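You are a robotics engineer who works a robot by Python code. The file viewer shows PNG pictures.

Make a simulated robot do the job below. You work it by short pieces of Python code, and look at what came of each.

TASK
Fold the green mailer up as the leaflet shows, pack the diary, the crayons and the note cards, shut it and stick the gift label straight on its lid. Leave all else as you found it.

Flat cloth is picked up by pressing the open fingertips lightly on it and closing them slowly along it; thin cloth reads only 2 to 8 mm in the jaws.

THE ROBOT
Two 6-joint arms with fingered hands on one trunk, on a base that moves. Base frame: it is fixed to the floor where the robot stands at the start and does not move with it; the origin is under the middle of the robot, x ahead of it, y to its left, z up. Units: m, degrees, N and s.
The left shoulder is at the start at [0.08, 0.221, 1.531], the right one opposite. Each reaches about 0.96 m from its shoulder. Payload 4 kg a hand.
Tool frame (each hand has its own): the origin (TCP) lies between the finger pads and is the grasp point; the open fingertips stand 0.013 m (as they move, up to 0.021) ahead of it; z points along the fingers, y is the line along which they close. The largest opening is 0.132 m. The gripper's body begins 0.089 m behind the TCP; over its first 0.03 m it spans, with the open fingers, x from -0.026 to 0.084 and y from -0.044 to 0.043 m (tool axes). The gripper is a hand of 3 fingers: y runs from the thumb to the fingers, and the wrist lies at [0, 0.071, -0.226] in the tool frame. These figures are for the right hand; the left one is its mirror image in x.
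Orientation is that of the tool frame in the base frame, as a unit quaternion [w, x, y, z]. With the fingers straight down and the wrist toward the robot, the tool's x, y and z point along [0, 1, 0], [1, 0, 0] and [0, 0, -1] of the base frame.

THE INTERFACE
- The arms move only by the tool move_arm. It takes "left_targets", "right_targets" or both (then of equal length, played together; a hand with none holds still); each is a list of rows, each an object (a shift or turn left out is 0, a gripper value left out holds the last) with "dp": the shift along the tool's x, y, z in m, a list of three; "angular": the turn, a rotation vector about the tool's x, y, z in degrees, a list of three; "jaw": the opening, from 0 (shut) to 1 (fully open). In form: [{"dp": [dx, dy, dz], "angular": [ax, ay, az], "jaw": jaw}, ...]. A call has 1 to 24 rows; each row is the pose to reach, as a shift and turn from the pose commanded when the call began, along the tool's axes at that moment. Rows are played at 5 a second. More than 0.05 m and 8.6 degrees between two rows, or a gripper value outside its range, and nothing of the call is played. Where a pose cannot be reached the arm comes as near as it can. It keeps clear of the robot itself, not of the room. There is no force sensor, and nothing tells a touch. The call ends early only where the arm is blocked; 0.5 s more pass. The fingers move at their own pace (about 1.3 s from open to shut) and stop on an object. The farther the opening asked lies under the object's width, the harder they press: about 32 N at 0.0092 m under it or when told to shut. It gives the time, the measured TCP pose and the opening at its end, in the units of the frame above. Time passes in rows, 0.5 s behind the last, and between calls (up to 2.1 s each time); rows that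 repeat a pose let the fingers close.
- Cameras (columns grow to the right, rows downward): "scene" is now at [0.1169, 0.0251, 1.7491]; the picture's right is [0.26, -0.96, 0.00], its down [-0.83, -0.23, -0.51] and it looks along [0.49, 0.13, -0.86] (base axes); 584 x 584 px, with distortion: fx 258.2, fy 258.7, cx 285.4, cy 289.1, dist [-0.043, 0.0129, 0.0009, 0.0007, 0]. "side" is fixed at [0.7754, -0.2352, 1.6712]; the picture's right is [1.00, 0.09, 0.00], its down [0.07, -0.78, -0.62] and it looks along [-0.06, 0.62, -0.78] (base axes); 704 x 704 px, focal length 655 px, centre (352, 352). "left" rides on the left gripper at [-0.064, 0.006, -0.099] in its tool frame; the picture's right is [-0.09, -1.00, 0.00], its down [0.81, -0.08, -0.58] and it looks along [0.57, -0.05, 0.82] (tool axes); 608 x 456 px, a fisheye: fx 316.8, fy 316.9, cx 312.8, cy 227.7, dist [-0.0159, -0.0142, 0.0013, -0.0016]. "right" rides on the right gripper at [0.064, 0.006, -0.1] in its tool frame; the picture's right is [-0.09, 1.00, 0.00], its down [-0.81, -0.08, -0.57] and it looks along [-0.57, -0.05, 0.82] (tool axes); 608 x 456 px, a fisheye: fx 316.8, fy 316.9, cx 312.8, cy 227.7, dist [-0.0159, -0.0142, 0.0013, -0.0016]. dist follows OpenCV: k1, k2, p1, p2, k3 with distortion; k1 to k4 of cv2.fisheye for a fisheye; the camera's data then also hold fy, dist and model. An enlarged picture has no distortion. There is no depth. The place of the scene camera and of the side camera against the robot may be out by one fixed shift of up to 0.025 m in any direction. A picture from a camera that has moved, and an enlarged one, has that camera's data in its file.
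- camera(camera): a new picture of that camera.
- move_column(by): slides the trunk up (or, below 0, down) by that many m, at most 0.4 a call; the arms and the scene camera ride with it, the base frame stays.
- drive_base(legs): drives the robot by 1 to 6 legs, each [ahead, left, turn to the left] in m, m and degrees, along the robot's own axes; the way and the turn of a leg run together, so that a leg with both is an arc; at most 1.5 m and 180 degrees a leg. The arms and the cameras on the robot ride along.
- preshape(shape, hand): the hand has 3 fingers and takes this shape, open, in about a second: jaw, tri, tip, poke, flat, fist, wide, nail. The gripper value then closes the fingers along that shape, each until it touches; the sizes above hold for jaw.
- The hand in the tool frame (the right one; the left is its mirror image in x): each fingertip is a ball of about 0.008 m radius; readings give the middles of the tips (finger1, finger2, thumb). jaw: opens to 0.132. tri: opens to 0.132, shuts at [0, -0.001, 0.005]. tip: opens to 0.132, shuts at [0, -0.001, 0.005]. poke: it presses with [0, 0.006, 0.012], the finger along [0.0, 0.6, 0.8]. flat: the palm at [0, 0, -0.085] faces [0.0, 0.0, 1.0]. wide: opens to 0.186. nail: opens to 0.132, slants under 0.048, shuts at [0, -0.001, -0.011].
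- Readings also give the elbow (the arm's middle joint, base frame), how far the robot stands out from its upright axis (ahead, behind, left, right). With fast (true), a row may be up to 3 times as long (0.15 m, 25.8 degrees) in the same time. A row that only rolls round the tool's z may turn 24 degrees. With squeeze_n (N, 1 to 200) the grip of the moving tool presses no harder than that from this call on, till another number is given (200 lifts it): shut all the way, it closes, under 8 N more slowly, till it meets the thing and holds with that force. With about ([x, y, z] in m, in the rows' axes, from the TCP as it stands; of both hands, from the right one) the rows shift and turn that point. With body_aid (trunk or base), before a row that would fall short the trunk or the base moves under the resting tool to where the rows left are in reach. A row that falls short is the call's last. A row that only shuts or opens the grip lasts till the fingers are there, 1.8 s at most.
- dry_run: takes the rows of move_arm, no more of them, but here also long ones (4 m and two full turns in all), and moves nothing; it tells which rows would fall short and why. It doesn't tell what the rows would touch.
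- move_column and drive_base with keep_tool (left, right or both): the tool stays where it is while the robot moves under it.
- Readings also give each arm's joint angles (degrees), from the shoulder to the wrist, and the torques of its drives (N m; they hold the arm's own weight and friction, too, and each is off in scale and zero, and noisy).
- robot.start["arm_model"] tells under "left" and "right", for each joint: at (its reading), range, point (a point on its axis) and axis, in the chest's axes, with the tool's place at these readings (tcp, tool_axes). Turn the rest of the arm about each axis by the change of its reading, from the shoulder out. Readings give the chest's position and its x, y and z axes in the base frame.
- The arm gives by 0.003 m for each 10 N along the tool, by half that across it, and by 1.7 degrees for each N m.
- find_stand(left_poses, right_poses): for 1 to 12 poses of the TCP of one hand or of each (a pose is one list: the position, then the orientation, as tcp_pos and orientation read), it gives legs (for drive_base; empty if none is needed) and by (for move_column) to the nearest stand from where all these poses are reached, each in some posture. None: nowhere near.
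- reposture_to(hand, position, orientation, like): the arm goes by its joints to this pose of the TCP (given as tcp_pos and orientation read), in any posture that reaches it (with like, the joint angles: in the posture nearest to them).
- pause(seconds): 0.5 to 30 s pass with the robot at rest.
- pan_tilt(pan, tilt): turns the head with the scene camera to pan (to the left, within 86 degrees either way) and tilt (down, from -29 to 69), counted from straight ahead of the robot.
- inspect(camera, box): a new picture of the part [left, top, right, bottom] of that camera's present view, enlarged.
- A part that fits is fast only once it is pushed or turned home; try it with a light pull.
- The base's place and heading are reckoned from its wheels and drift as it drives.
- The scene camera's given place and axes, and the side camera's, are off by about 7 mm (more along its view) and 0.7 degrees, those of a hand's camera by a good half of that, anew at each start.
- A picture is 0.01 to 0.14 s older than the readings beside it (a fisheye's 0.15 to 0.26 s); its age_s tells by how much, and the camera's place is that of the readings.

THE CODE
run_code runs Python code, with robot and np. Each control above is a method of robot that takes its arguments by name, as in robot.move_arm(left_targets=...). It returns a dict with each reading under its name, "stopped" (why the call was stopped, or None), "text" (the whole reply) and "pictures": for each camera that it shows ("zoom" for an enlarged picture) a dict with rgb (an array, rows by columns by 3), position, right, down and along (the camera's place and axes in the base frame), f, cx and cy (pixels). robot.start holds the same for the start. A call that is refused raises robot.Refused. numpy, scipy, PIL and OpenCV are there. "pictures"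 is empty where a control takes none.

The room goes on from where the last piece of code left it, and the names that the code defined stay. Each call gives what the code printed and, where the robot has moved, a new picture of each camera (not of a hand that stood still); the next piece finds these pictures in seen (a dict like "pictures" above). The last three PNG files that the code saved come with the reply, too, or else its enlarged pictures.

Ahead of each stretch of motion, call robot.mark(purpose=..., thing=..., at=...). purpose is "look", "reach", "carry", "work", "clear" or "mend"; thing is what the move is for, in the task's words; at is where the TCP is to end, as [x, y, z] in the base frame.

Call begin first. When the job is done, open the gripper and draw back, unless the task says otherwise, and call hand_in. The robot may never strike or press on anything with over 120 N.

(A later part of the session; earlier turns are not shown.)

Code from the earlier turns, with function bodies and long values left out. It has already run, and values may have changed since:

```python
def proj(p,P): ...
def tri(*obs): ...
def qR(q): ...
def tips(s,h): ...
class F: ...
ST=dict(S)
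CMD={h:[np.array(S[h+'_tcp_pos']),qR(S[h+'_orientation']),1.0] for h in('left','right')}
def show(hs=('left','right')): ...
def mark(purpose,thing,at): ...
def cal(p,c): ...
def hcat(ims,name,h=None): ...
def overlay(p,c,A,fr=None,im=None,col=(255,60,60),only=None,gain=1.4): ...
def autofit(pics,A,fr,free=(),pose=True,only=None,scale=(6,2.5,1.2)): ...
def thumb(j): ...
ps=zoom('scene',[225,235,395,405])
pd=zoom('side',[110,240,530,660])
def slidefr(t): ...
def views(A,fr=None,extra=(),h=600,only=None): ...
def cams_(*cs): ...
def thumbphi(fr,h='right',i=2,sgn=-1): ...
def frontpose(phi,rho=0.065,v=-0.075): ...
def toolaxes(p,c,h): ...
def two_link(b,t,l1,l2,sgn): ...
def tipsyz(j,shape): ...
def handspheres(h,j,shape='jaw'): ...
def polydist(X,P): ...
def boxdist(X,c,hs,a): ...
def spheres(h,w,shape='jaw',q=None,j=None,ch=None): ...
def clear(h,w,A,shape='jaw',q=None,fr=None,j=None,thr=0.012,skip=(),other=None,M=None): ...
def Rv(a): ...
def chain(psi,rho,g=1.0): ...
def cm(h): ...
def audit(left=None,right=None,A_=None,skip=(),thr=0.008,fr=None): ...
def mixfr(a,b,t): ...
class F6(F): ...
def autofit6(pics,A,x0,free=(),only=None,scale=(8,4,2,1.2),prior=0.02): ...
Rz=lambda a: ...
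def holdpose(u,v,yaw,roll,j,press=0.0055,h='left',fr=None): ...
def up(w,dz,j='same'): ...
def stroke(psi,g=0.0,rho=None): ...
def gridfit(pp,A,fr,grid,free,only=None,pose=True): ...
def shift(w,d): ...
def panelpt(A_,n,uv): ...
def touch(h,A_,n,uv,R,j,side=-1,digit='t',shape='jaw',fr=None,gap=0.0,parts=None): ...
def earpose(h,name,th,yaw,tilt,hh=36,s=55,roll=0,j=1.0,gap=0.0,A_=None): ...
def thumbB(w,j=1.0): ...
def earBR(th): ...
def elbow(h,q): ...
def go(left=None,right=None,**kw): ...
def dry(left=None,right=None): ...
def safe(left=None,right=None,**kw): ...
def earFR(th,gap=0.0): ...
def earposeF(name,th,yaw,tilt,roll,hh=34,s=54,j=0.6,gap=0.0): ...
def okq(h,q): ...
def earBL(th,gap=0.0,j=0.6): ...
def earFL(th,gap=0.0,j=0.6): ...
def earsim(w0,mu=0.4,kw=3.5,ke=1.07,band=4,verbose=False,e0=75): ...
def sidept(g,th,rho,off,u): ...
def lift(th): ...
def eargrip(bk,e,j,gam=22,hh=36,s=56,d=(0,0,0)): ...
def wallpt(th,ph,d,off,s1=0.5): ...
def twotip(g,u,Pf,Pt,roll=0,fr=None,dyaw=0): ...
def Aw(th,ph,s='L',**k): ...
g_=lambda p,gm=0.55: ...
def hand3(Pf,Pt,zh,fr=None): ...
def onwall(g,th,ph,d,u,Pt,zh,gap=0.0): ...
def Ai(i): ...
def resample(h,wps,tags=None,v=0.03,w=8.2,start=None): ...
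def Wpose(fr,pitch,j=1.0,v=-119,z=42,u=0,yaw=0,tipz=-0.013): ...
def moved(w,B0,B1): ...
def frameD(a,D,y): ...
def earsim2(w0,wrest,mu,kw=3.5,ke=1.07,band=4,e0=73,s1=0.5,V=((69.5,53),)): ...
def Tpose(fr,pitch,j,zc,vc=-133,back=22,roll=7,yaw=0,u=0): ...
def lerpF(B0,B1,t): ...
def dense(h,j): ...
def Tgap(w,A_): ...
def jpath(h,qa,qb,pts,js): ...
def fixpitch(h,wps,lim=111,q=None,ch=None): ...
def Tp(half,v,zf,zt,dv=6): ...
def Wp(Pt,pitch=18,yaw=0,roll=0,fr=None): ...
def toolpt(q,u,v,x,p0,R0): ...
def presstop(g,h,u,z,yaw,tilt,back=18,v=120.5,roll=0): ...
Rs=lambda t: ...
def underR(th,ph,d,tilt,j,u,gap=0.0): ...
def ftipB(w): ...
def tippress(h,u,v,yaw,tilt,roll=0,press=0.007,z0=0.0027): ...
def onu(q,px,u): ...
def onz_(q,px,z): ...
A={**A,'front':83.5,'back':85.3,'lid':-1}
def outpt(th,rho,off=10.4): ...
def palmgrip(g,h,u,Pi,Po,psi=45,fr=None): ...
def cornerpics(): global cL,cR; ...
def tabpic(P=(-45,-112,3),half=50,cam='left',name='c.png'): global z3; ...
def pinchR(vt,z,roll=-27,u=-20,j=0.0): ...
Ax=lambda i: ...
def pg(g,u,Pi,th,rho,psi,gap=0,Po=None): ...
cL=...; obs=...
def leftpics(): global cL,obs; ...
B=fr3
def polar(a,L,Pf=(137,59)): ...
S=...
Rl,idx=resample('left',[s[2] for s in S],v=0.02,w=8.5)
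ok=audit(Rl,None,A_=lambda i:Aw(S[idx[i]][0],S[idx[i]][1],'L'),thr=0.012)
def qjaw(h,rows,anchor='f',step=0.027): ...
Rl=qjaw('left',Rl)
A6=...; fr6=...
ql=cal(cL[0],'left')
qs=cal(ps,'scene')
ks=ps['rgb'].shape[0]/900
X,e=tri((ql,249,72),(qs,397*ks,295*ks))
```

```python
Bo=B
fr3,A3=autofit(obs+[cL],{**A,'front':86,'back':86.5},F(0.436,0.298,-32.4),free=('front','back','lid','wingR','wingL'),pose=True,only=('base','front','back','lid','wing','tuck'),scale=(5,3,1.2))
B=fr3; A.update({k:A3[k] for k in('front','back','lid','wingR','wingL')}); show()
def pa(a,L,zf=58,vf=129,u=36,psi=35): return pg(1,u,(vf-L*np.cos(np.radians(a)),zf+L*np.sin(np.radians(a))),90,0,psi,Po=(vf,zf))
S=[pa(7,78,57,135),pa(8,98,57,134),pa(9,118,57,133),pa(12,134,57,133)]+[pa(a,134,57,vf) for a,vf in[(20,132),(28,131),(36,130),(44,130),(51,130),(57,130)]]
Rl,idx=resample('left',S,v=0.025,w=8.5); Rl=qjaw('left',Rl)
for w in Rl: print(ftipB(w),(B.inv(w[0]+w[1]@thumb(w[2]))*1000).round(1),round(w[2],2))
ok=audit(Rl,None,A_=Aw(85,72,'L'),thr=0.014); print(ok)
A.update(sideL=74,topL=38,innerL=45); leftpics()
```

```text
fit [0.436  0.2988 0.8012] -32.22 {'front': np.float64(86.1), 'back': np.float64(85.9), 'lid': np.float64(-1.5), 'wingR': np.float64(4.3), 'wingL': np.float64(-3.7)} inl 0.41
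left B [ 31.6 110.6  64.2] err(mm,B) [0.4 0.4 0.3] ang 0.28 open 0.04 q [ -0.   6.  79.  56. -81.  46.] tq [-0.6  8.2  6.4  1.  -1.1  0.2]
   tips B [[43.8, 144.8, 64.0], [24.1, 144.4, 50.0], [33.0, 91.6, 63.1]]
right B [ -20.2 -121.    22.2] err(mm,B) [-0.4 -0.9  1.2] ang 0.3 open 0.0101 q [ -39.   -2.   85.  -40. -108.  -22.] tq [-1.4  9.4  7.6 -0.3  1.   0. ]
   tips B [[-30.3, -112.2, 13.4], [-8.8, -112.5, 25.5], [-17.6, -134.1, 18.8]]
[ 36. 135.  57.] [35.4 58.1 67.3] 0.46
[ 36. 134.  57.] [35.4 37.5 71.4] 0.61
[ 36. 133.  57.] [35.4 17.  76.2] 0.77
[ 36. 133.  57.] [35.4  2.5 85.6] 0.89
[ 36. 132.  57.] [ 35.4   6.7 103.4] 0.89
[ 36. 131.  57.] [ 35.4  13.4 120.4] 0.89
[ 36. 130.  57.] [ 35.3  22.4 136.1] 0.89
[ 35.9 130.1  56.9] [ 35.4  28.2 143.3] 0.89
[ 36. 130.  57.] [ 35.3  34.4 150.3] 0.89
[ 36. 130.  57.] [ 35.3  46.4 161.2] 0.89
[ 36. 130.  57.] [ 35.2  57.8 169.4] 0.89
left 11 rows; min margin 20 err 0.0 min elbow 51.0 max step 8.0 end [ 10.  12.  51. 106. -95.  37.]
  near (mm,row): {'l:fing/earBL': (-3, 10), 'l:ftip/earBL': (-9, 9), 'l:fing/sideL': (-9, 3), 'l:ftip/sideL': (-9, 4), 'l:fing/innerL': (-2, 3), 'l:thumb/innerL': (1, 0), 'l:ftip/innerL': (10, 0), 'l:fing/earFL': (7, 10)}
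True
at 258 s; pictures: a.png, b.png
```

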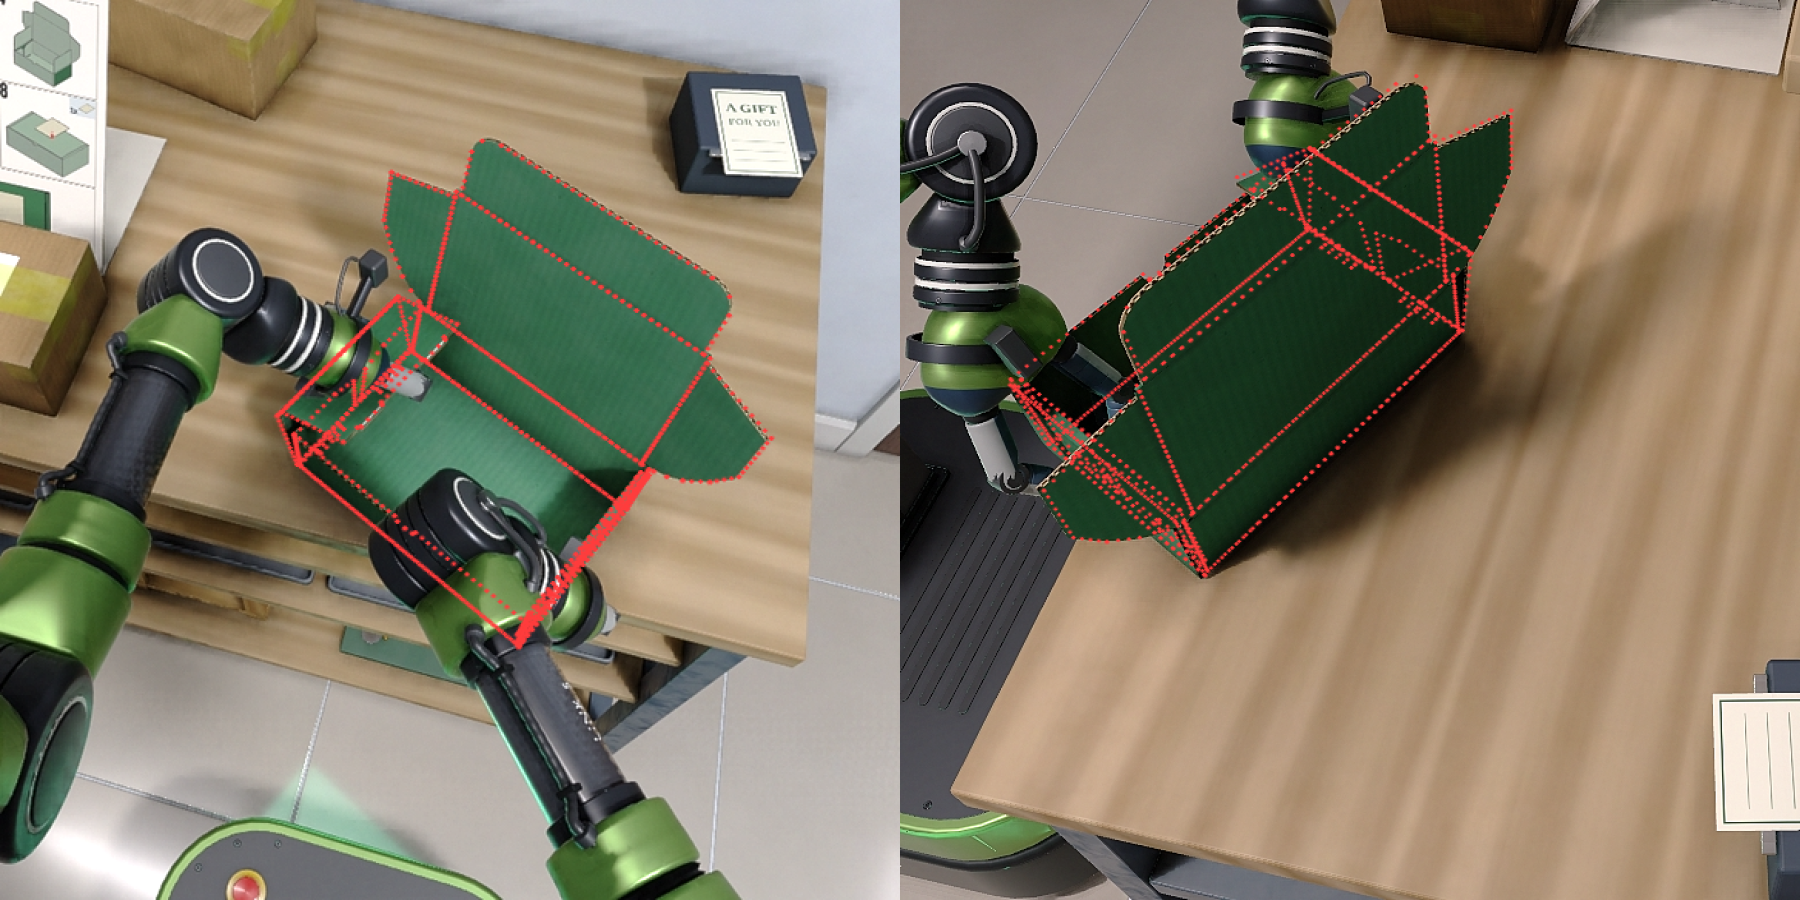

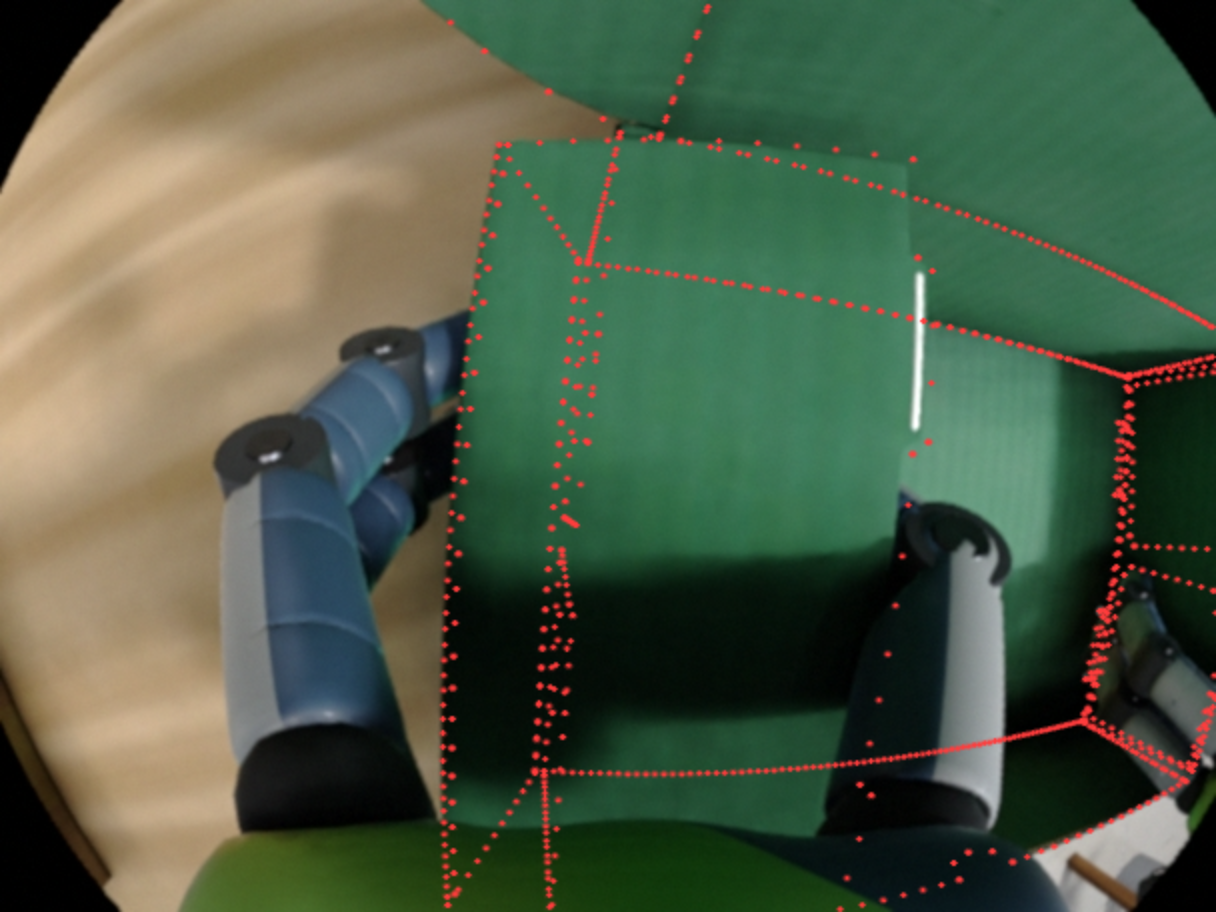

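```python
if safe(Rl,None,A_=Aw(85,72,'L')):
    mark('mend','green mailer: left inner wall',Rl[-1][0])
    r=go(left=Rl,right=[cm('right')],squeeze_n=200)
    A.update(sideL=85,topL=32,innerL=38); leftpics()
    q=cal(cL[0],'left'); print((proj(q,tips(ST,'left'))*2).round())
```

```text
left 11 rows; min margin 20 err 0.0 min elbow 51.0 max step 8.0 end [ 10.  12.  51. 106. -95.  37.]
  near (mm,row): {'l:ftip/earBL': (-9, 9), 'l:fing/sideL': (-9, 3), 'l:ftip/sideL': (-9, 4), 'l:thumb/innerL': (1, 0), 'l:fing/earBL': (-3, 10), 'l:fing/innerL': (-2, 3), 'l:fing/earFL': (7, 10)}
left B [ 31.7 100.9 115.1] err(mm,B) [-0.4  4.6  0.6] ang 0.72 open 0.1213 q [ 10.  13.  50. 106. -95.  36.] tq [-1.3  9.   6.1  0.9 -1.4  0.8]
   tips B [[42.7, 143.7, 63.3], [28.0, 132.6, 46.2], [36.2, 60.6, 169.9]]
right B [ -20.9 -120.2   22.4] err(mm,B) [-1.1 -0.2  1.4] ang 0.26 open 0.0102 q [ -39.   -2.   85.  -40. -108.  -22.] tq [-1.5  9.3  8.5 -0.2  0.8 -0.1]
   tips B [[-30.9, -111.4, 13.6], [-9.2, -111.7, 25.4], [-18.8, -132.3, 20.0]]
[[320. 333.]
 [306. 427.]
 [931. 424.]]
at 261 s; pictures: scene, left, side, a.png, b.png
```

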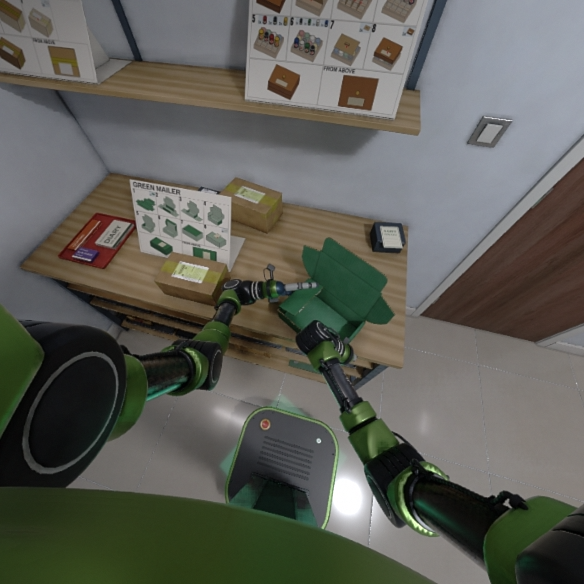

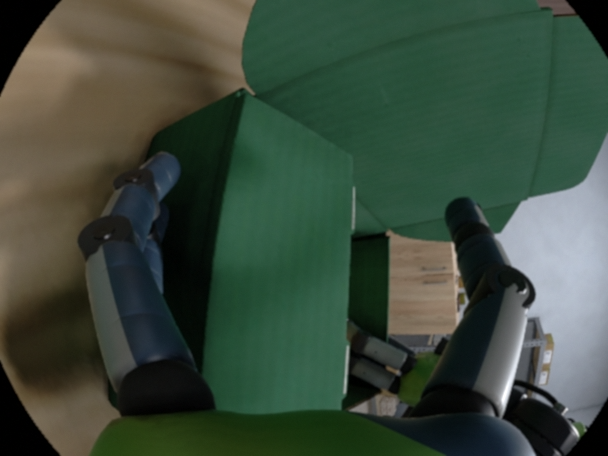

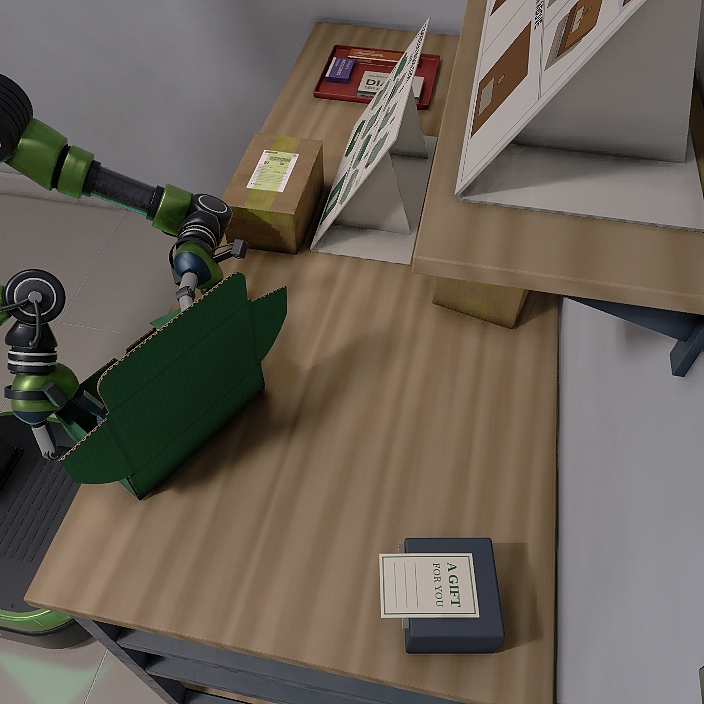

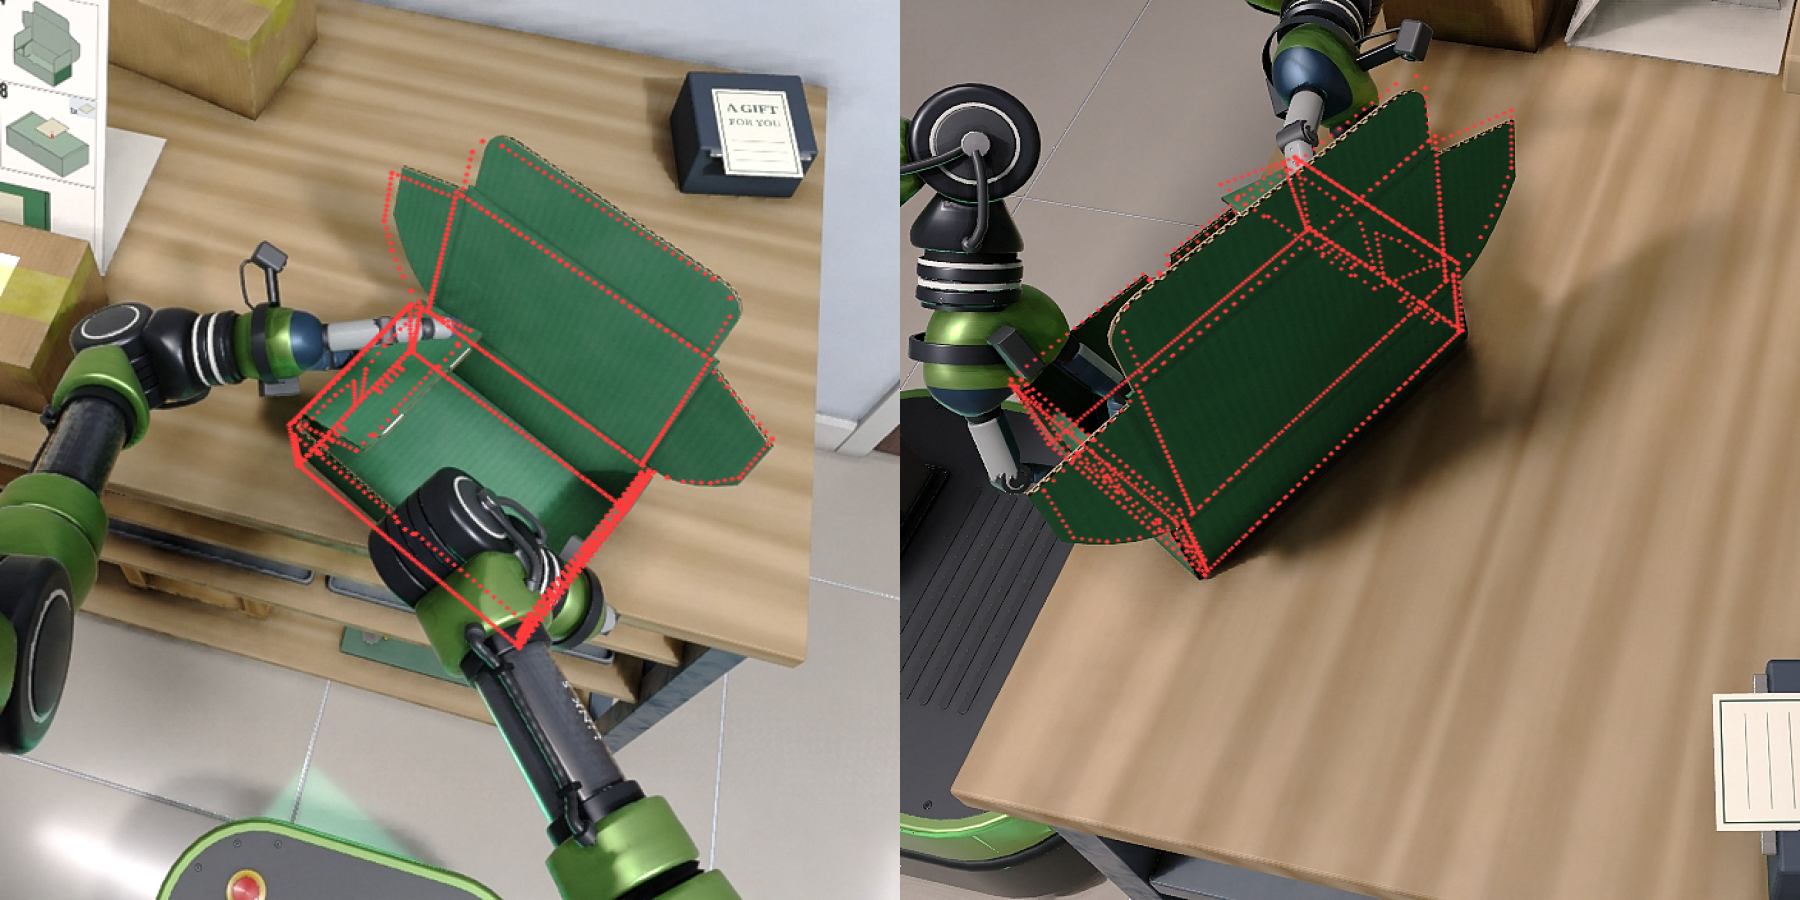

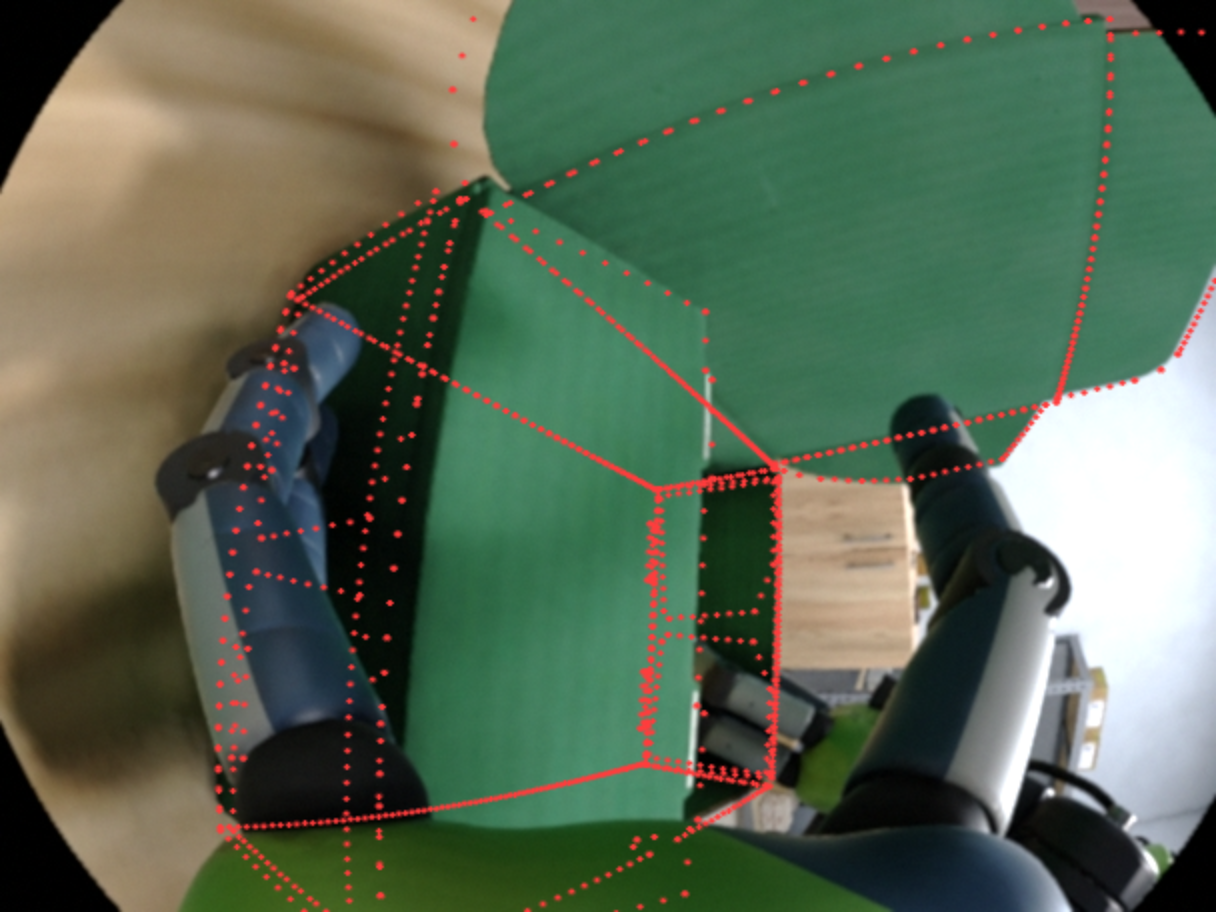

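```python
fr3,A3=autofit(obs+[cL],A,F(0.438,0.296,-33.2),free=('front','back','lid','wingR','wingL'),pose=True,only=('base','front','back','lid','wing','tuck'),scale=(5,3,1.2))
B=fr3; A.update({k:A3[k] for k in('front','back','lid','wingR','wingL')}); show()
ql=cal(cL[0],'left'); qs=cal(ps,'scene'); ks=ps['rgb'].shape[0]/900
X,e=tri((ql,352.5,156),(qs,481*ks,334*ks)); print('tip back',(B.inv(X)*1000).round(1),e)
print('strip back',onu(ql,(243,91),81))
print('cmd fingers',ftipB(cm('left')))
A.update(sideL=89,topL=32,innerL=38); leftpics()
```

```text
fit [0.4385 0.2955 0.8012] -34.35 {'front': np.float64(89.3), 'back': np.float64(84.3), 'lid': np.float64(0.4), 'wingR': np.float64(4.7), 'wingL': np.float64(0.5)} inl 0.4
left B [ 23.9 103.3 115.1] err(mm,B) [-0.6  4.6  0.6] ang 0.72 open 0.1213 q [ 10.  13.  50. 106. -95.  36.] tq [-1.3  9.   6.1  0.9 -1.4  0.8]
   tips B [[33.4, 146.6, 63.3], [19.1, 134.9, 46.2], [29.9, 63.3, 169.9]]
right B [ -20.4 -119.6   22.4] err(mm,B) [-1.1 -0.2  1.4] ang 0.26 open 0.0102 q [ -39.   -2.   85.  -40. -108.  -22.] tq [-1.5  9.3  8.5 -0.2  0.8 -0.1]
   tips B [[-30.7, -111.2, 13.6], [-8.9, -110.6, 25.4], [-17.8, -131.6, 20.0]]
tip back [ 75.1  58.8 109.7] [0.0001, 0.0001]
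strip back [ 81.  127.3  82.6]
cmd fingers [ 27.2 132.6  57. ]
at 261 s; pictures: a.png, b.png
```

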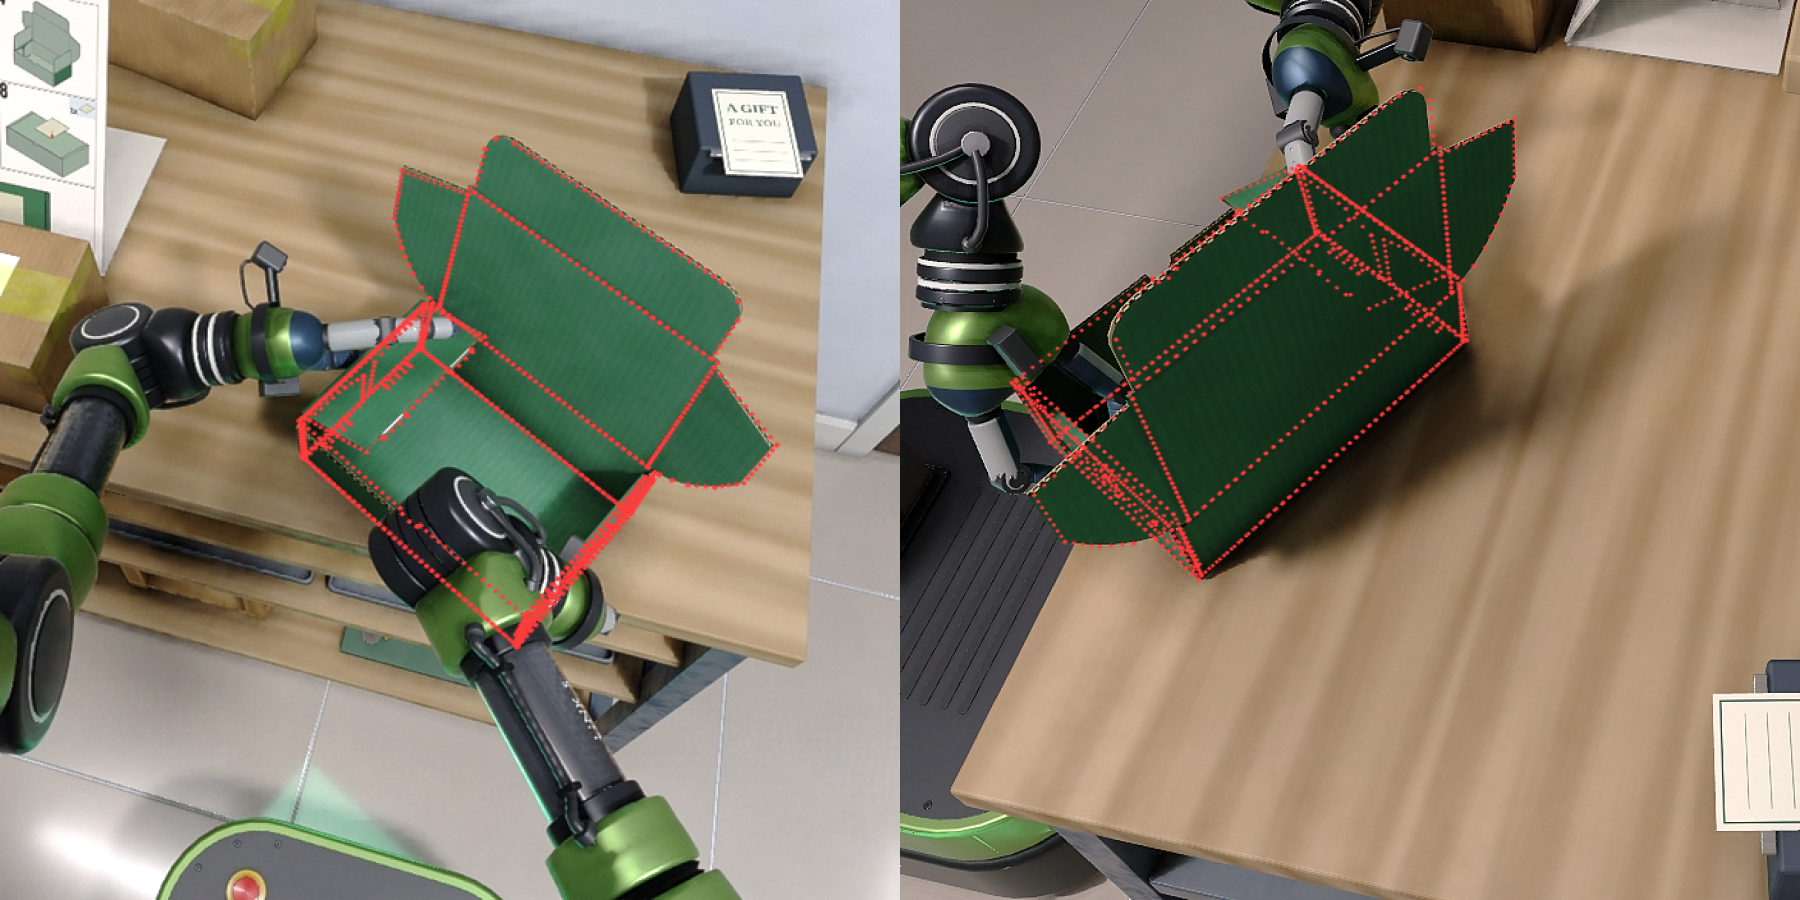

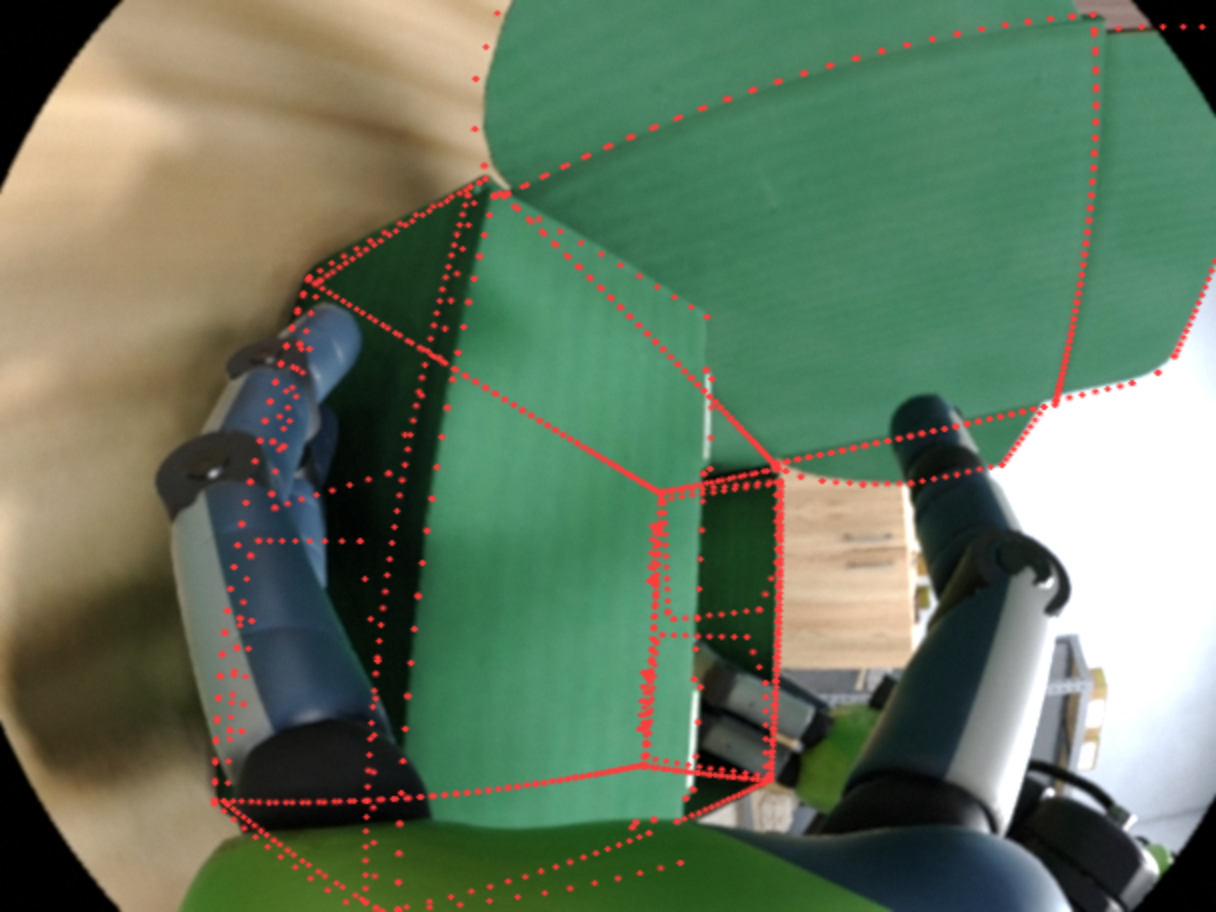

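```python
A.update(front=86,back=86,lid=-1.5,sideL=88)
S=[(88,70,pg(1,27,Pi,90,56,35,gap=-8)) for Pi in[(70,152),(79,136),(85,120)]]
for ph,d,rho in[(72,40,56),(82,41,57),(93,42,57),(104,43,57),(115,44,57),(126,45,56)]: S.append((88,ph,pg(1,27,wallpt(89,ph,d,10.4)-[3,0],90,rho,35,gap=-7)))
Rl,idx=resample('left',[s[2] for s in S],v=0.02,w=8.5); Rl=qjaw('left',Rl)
for w,i in zip(Rl,idx): print(S[i][:2],ftipB(w),(B.inv(w[0]+w[1]@thumb(w[2]))*1000).round(1),round(w[2],2))
if safe(Rl,None,A_=lambda i:Aw(S[idx[i]][0],S[idx[i]][1],'L')):
    mark('work','green mailer: left inner wall',Rl[-1][0])
    r=go(left=Rl); show(['right'])
    A.update(sideL=88,topL=58,innerL=66); leftpics()
```

```text
(88, 70) [ 27.  135.   57.3] [ 26.2  70.7 152. ] 0.74
(88, 70) [ 27.  134.9  57.3] [ 26.2  79.8 136. ] 0.6
(88, 70) [ 27.  134.4  57.3] [ 26.3  85.8 120.1] 0.48
(88, 72) [ 27.  134.3  57.3] [ 26.3  86.8 105.4] 0.39
(88, 82) [ 27.  133.2  58.3] [ 26.3  80.2 100.3] 0.39
(88, 93) [ 27.  132.2  58.3] [26.4 77.9 91. ] 0.35
(88, 104) [ 27.  131.2  58.3] [26.4 72.9 83.2] 0.35
(88, 115) [ 27.  130.7  58.3] [26.4 75.  77.4] 0.32
(88, 115) [ 27.  130.1  58.3] [26.4 73.2 73.2] 0.32
(88, 126) [ 27.  129.1  57.3] [26.4 76.  63.5] 0.28
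left 10 rows; min margin 16 err 0.0 min elbow 40.0 max step 8.0 end [ -1.   7.  78.  56. -84.  44.]
  near (mm,row): {'l:fing/earBL': (3, 0), 'l:ftip/earBL': (-5, 0), 'l:fing/sideL': (-2, 0), 'l:ftip/sideL': (-9, 0), 'l:ttip/innerL': (-2, 3), 'l:ftip/innerL': (8, 9)}
left B [ 23.7 102.6  62.5] err(mm,B) [-0.4 -0.7 -1.5] ang 0.2 open 0.0522 q [ -0.   7.  77.  56. -83.  44.] tq [ 0.   9.3  8.9  1.1 -0.4  0. ]
   tips B [[36.8, 133.9, 61.6], [17.1, 150.6, 45.7], [25.0, 79.6, 63.3]]
right B [ -20.3 -119.8   22.7] err(mm,B) [-0.9 -0.4  1.7] ang 0.18 open 0.0102 q [ -39.   -2.   84.  -40. -108.  -22.] tq [-0.9  7.9  7.8 -0.6  0.3 -0.1]
   tips B [[-30.6, -111.3, 13.9], [-8.8, -110.8, 25.7], [-17.6, -131.8, 20.3]]
at 264 s; pictures: scene, left, side, a.png, b.png
```

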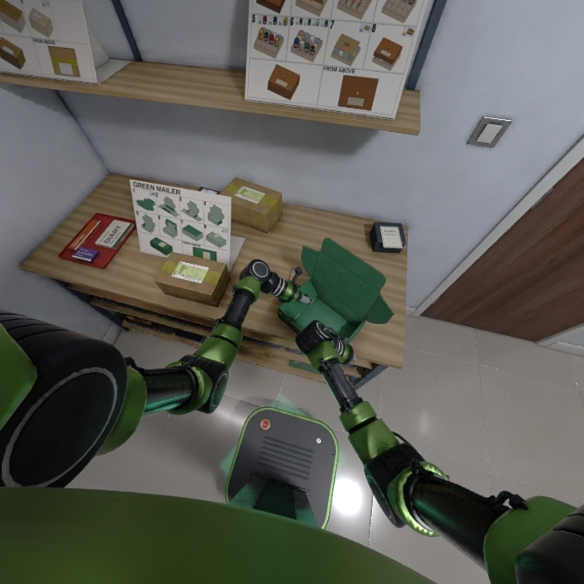

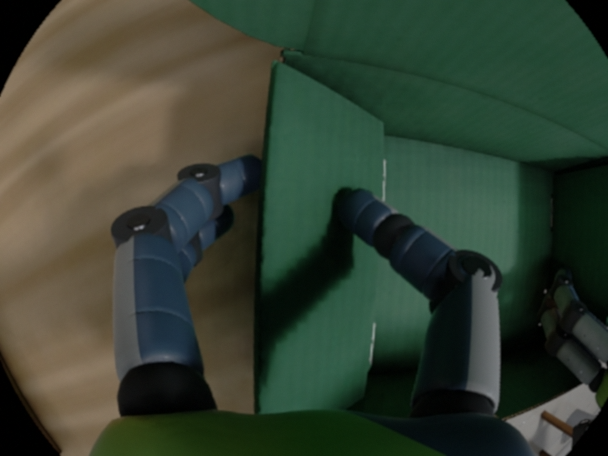

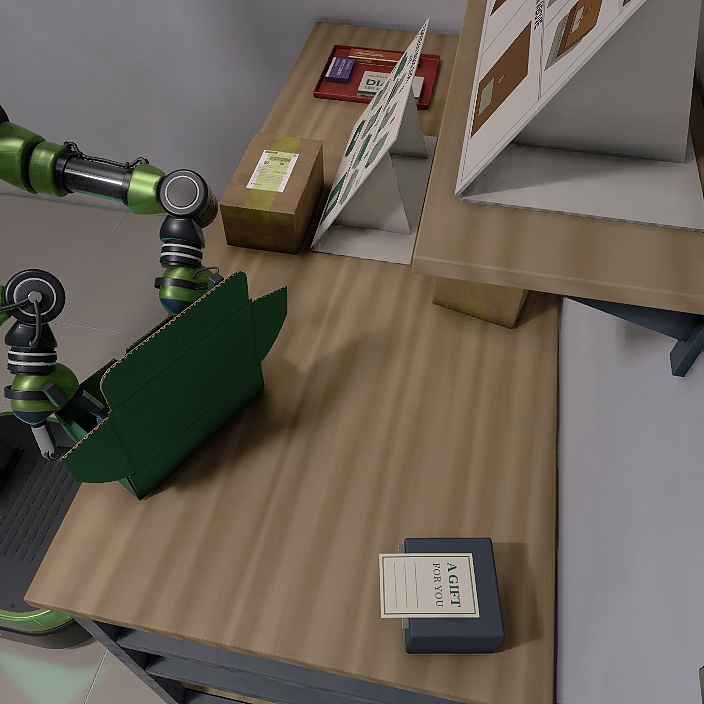

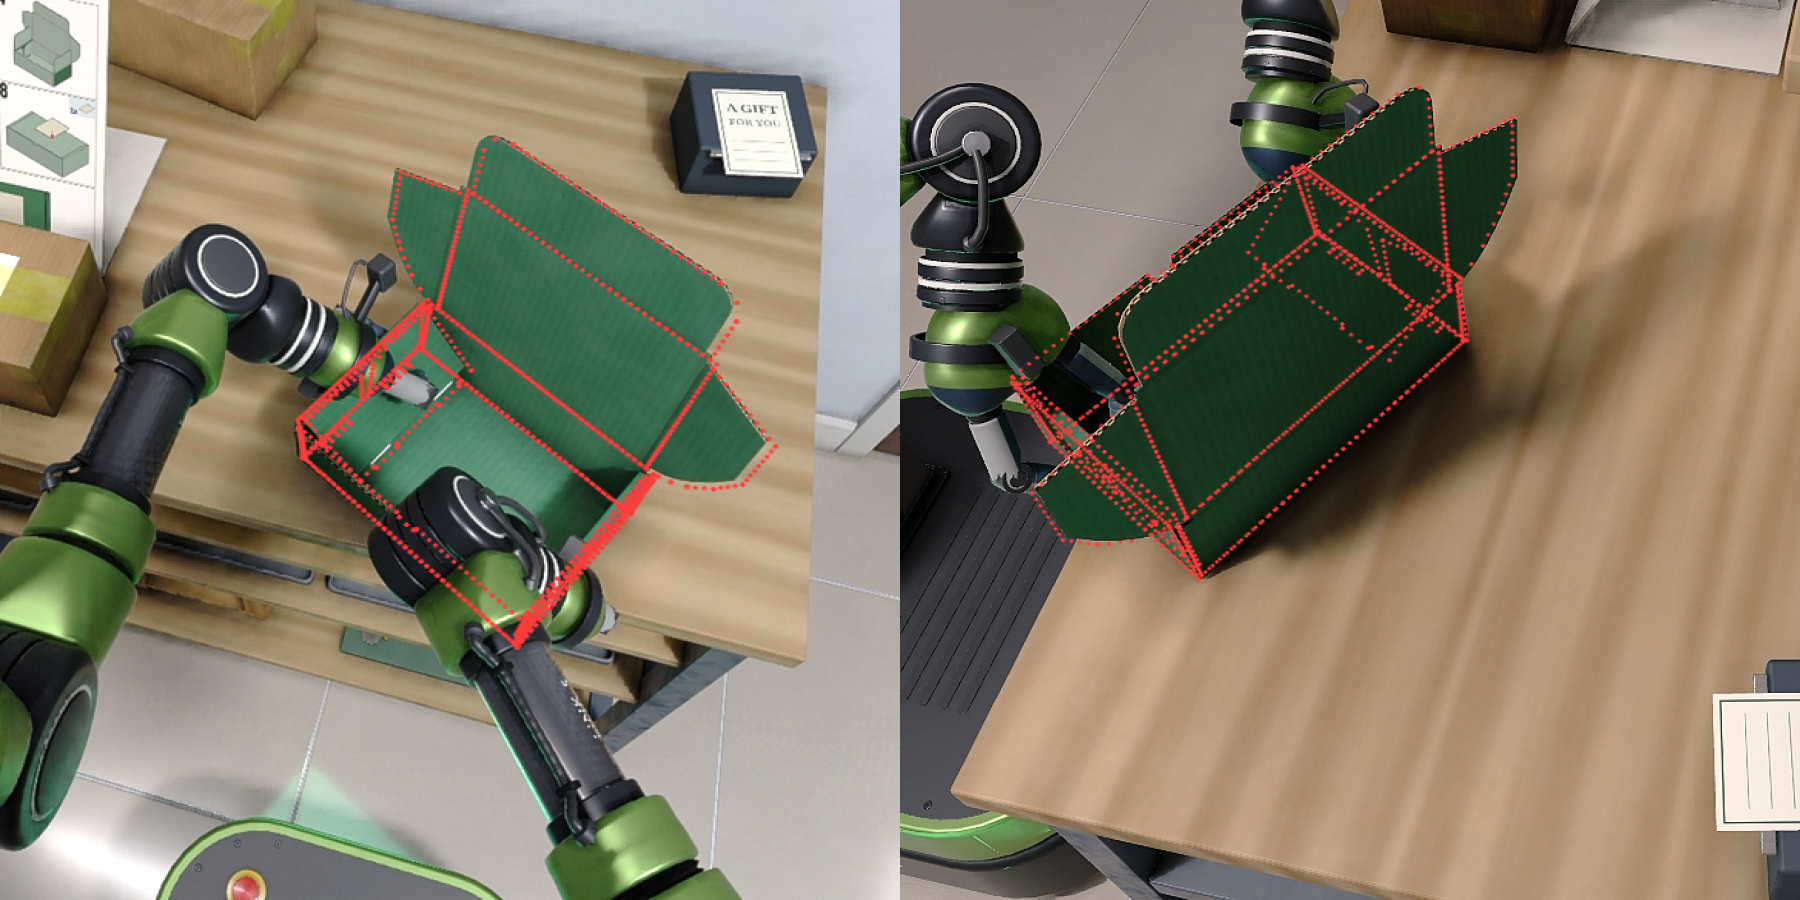

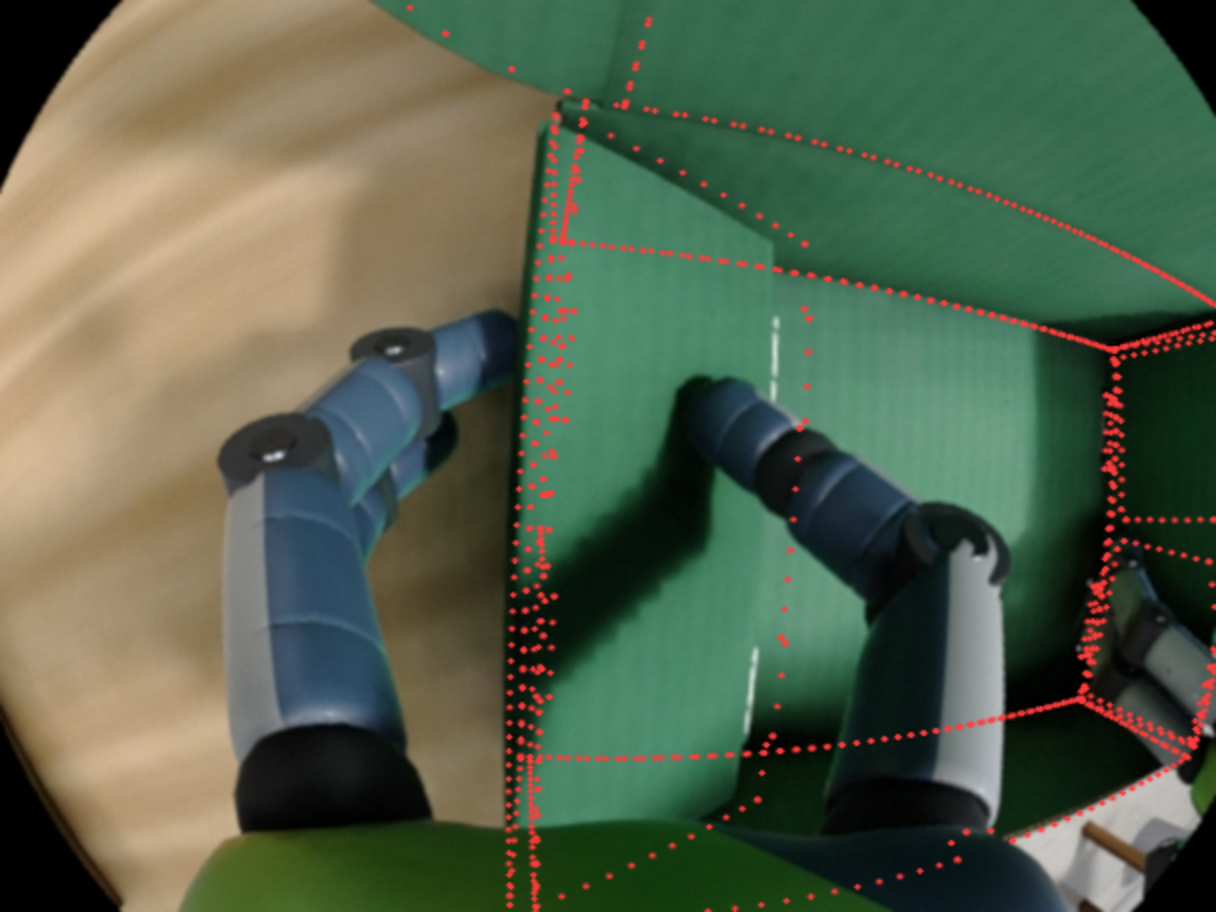

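```python
B=F(0.4385+0.0014,0.2955+0.0020,-34.2)
S=[(89,ph,pg(1,27,wallpt(89,ph,d,10.4)-[2,0],90,rho,35,gap=-4)) for ph,d,rho in[(135,47,51),(143,49,45),(150,51,39),(157,53,33)]]
Rl,idx=resample('left',[s[2] for s in S],v=0.02,w=8.5); Rl=qjaw('left',Rl)
for w,i in zip(Rl,idx): print(S[i][:2],ftipB(w),(B.inv(w[0]+w[1]@thumb(w[2]))*1000).round(1),round(w[2],2))
if safe(Rl,None,A_=lambda i:Aw(S[idx[i]][0],S[idx[i]][1],'L')):
    mark('work','green mailer: left inner wall',Rl[-1][0])
    r=go(left=Rl); show(['right']); print(np.array(ST['left_fingertips'])*1000)
    A.update(sideL=89,topL=72,innerL=85); leftpics()
```

```text
(89, 135) [ 27.  131.7  52.3] [26.4 78.3 55.1] 0.28
(89, 143) [ 27.  131.5  46.3] [26.4 78.  47.7] 0.28
(89, 150) [ 27.  131.4  40.3] [26.4 84.  41.1] 0.23
(89, 157) [ 27.  131.4  34.3] [26.4 88.  34.9] 0.2
left 4 rows; min margin 33 err 0.0 min elbow 75.0 max step 3.0 end [ -2.   7.  75.  52. -79.  41.]
  near (mm,row): {'l:ftip/earBL': (-1, 0), 'l:fing/sideL': (4, 0), 'l:ftip/sideL': (-5, 0), 'l:ttip/innerL': (2, 0)}
left B [ 25.6 111.8  42.9] err(mm,B) [1.4 1.8 4.6] ang 0.71 open 0.0241 q [ -2.   7.  75.  52. -78.  41.] tq [ 1.2  4.6  2.6 -0.2 -0.9  0.9]
   tips B [[38.1, 131.1, 45.6], [17.4, 141.0, 33.6], [27.1, 101.6, 40.8]]
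right B [ -21.  -123.2   22.2] err(mm,B) [-1.3 -1.5  1.2] ang 0.26 open 0.0107 q [ -39.   -2.   84.  -40. -108.  -22.] tq [-1.1 10.   7.9 -0.5  0.8 -0.1]
   tips B [[-31.3, -116.3, 14.4], [-10.7, -114.9, 25.4], [-18.4, -135.2, 19.8]]
[[-11.8  19.2   5.3]
 [ 12.1  29.2   3.2]
 [  0.  -10.2   2.5]]
at 267 s; pictures: scene, left, side, a.png, b.png
```

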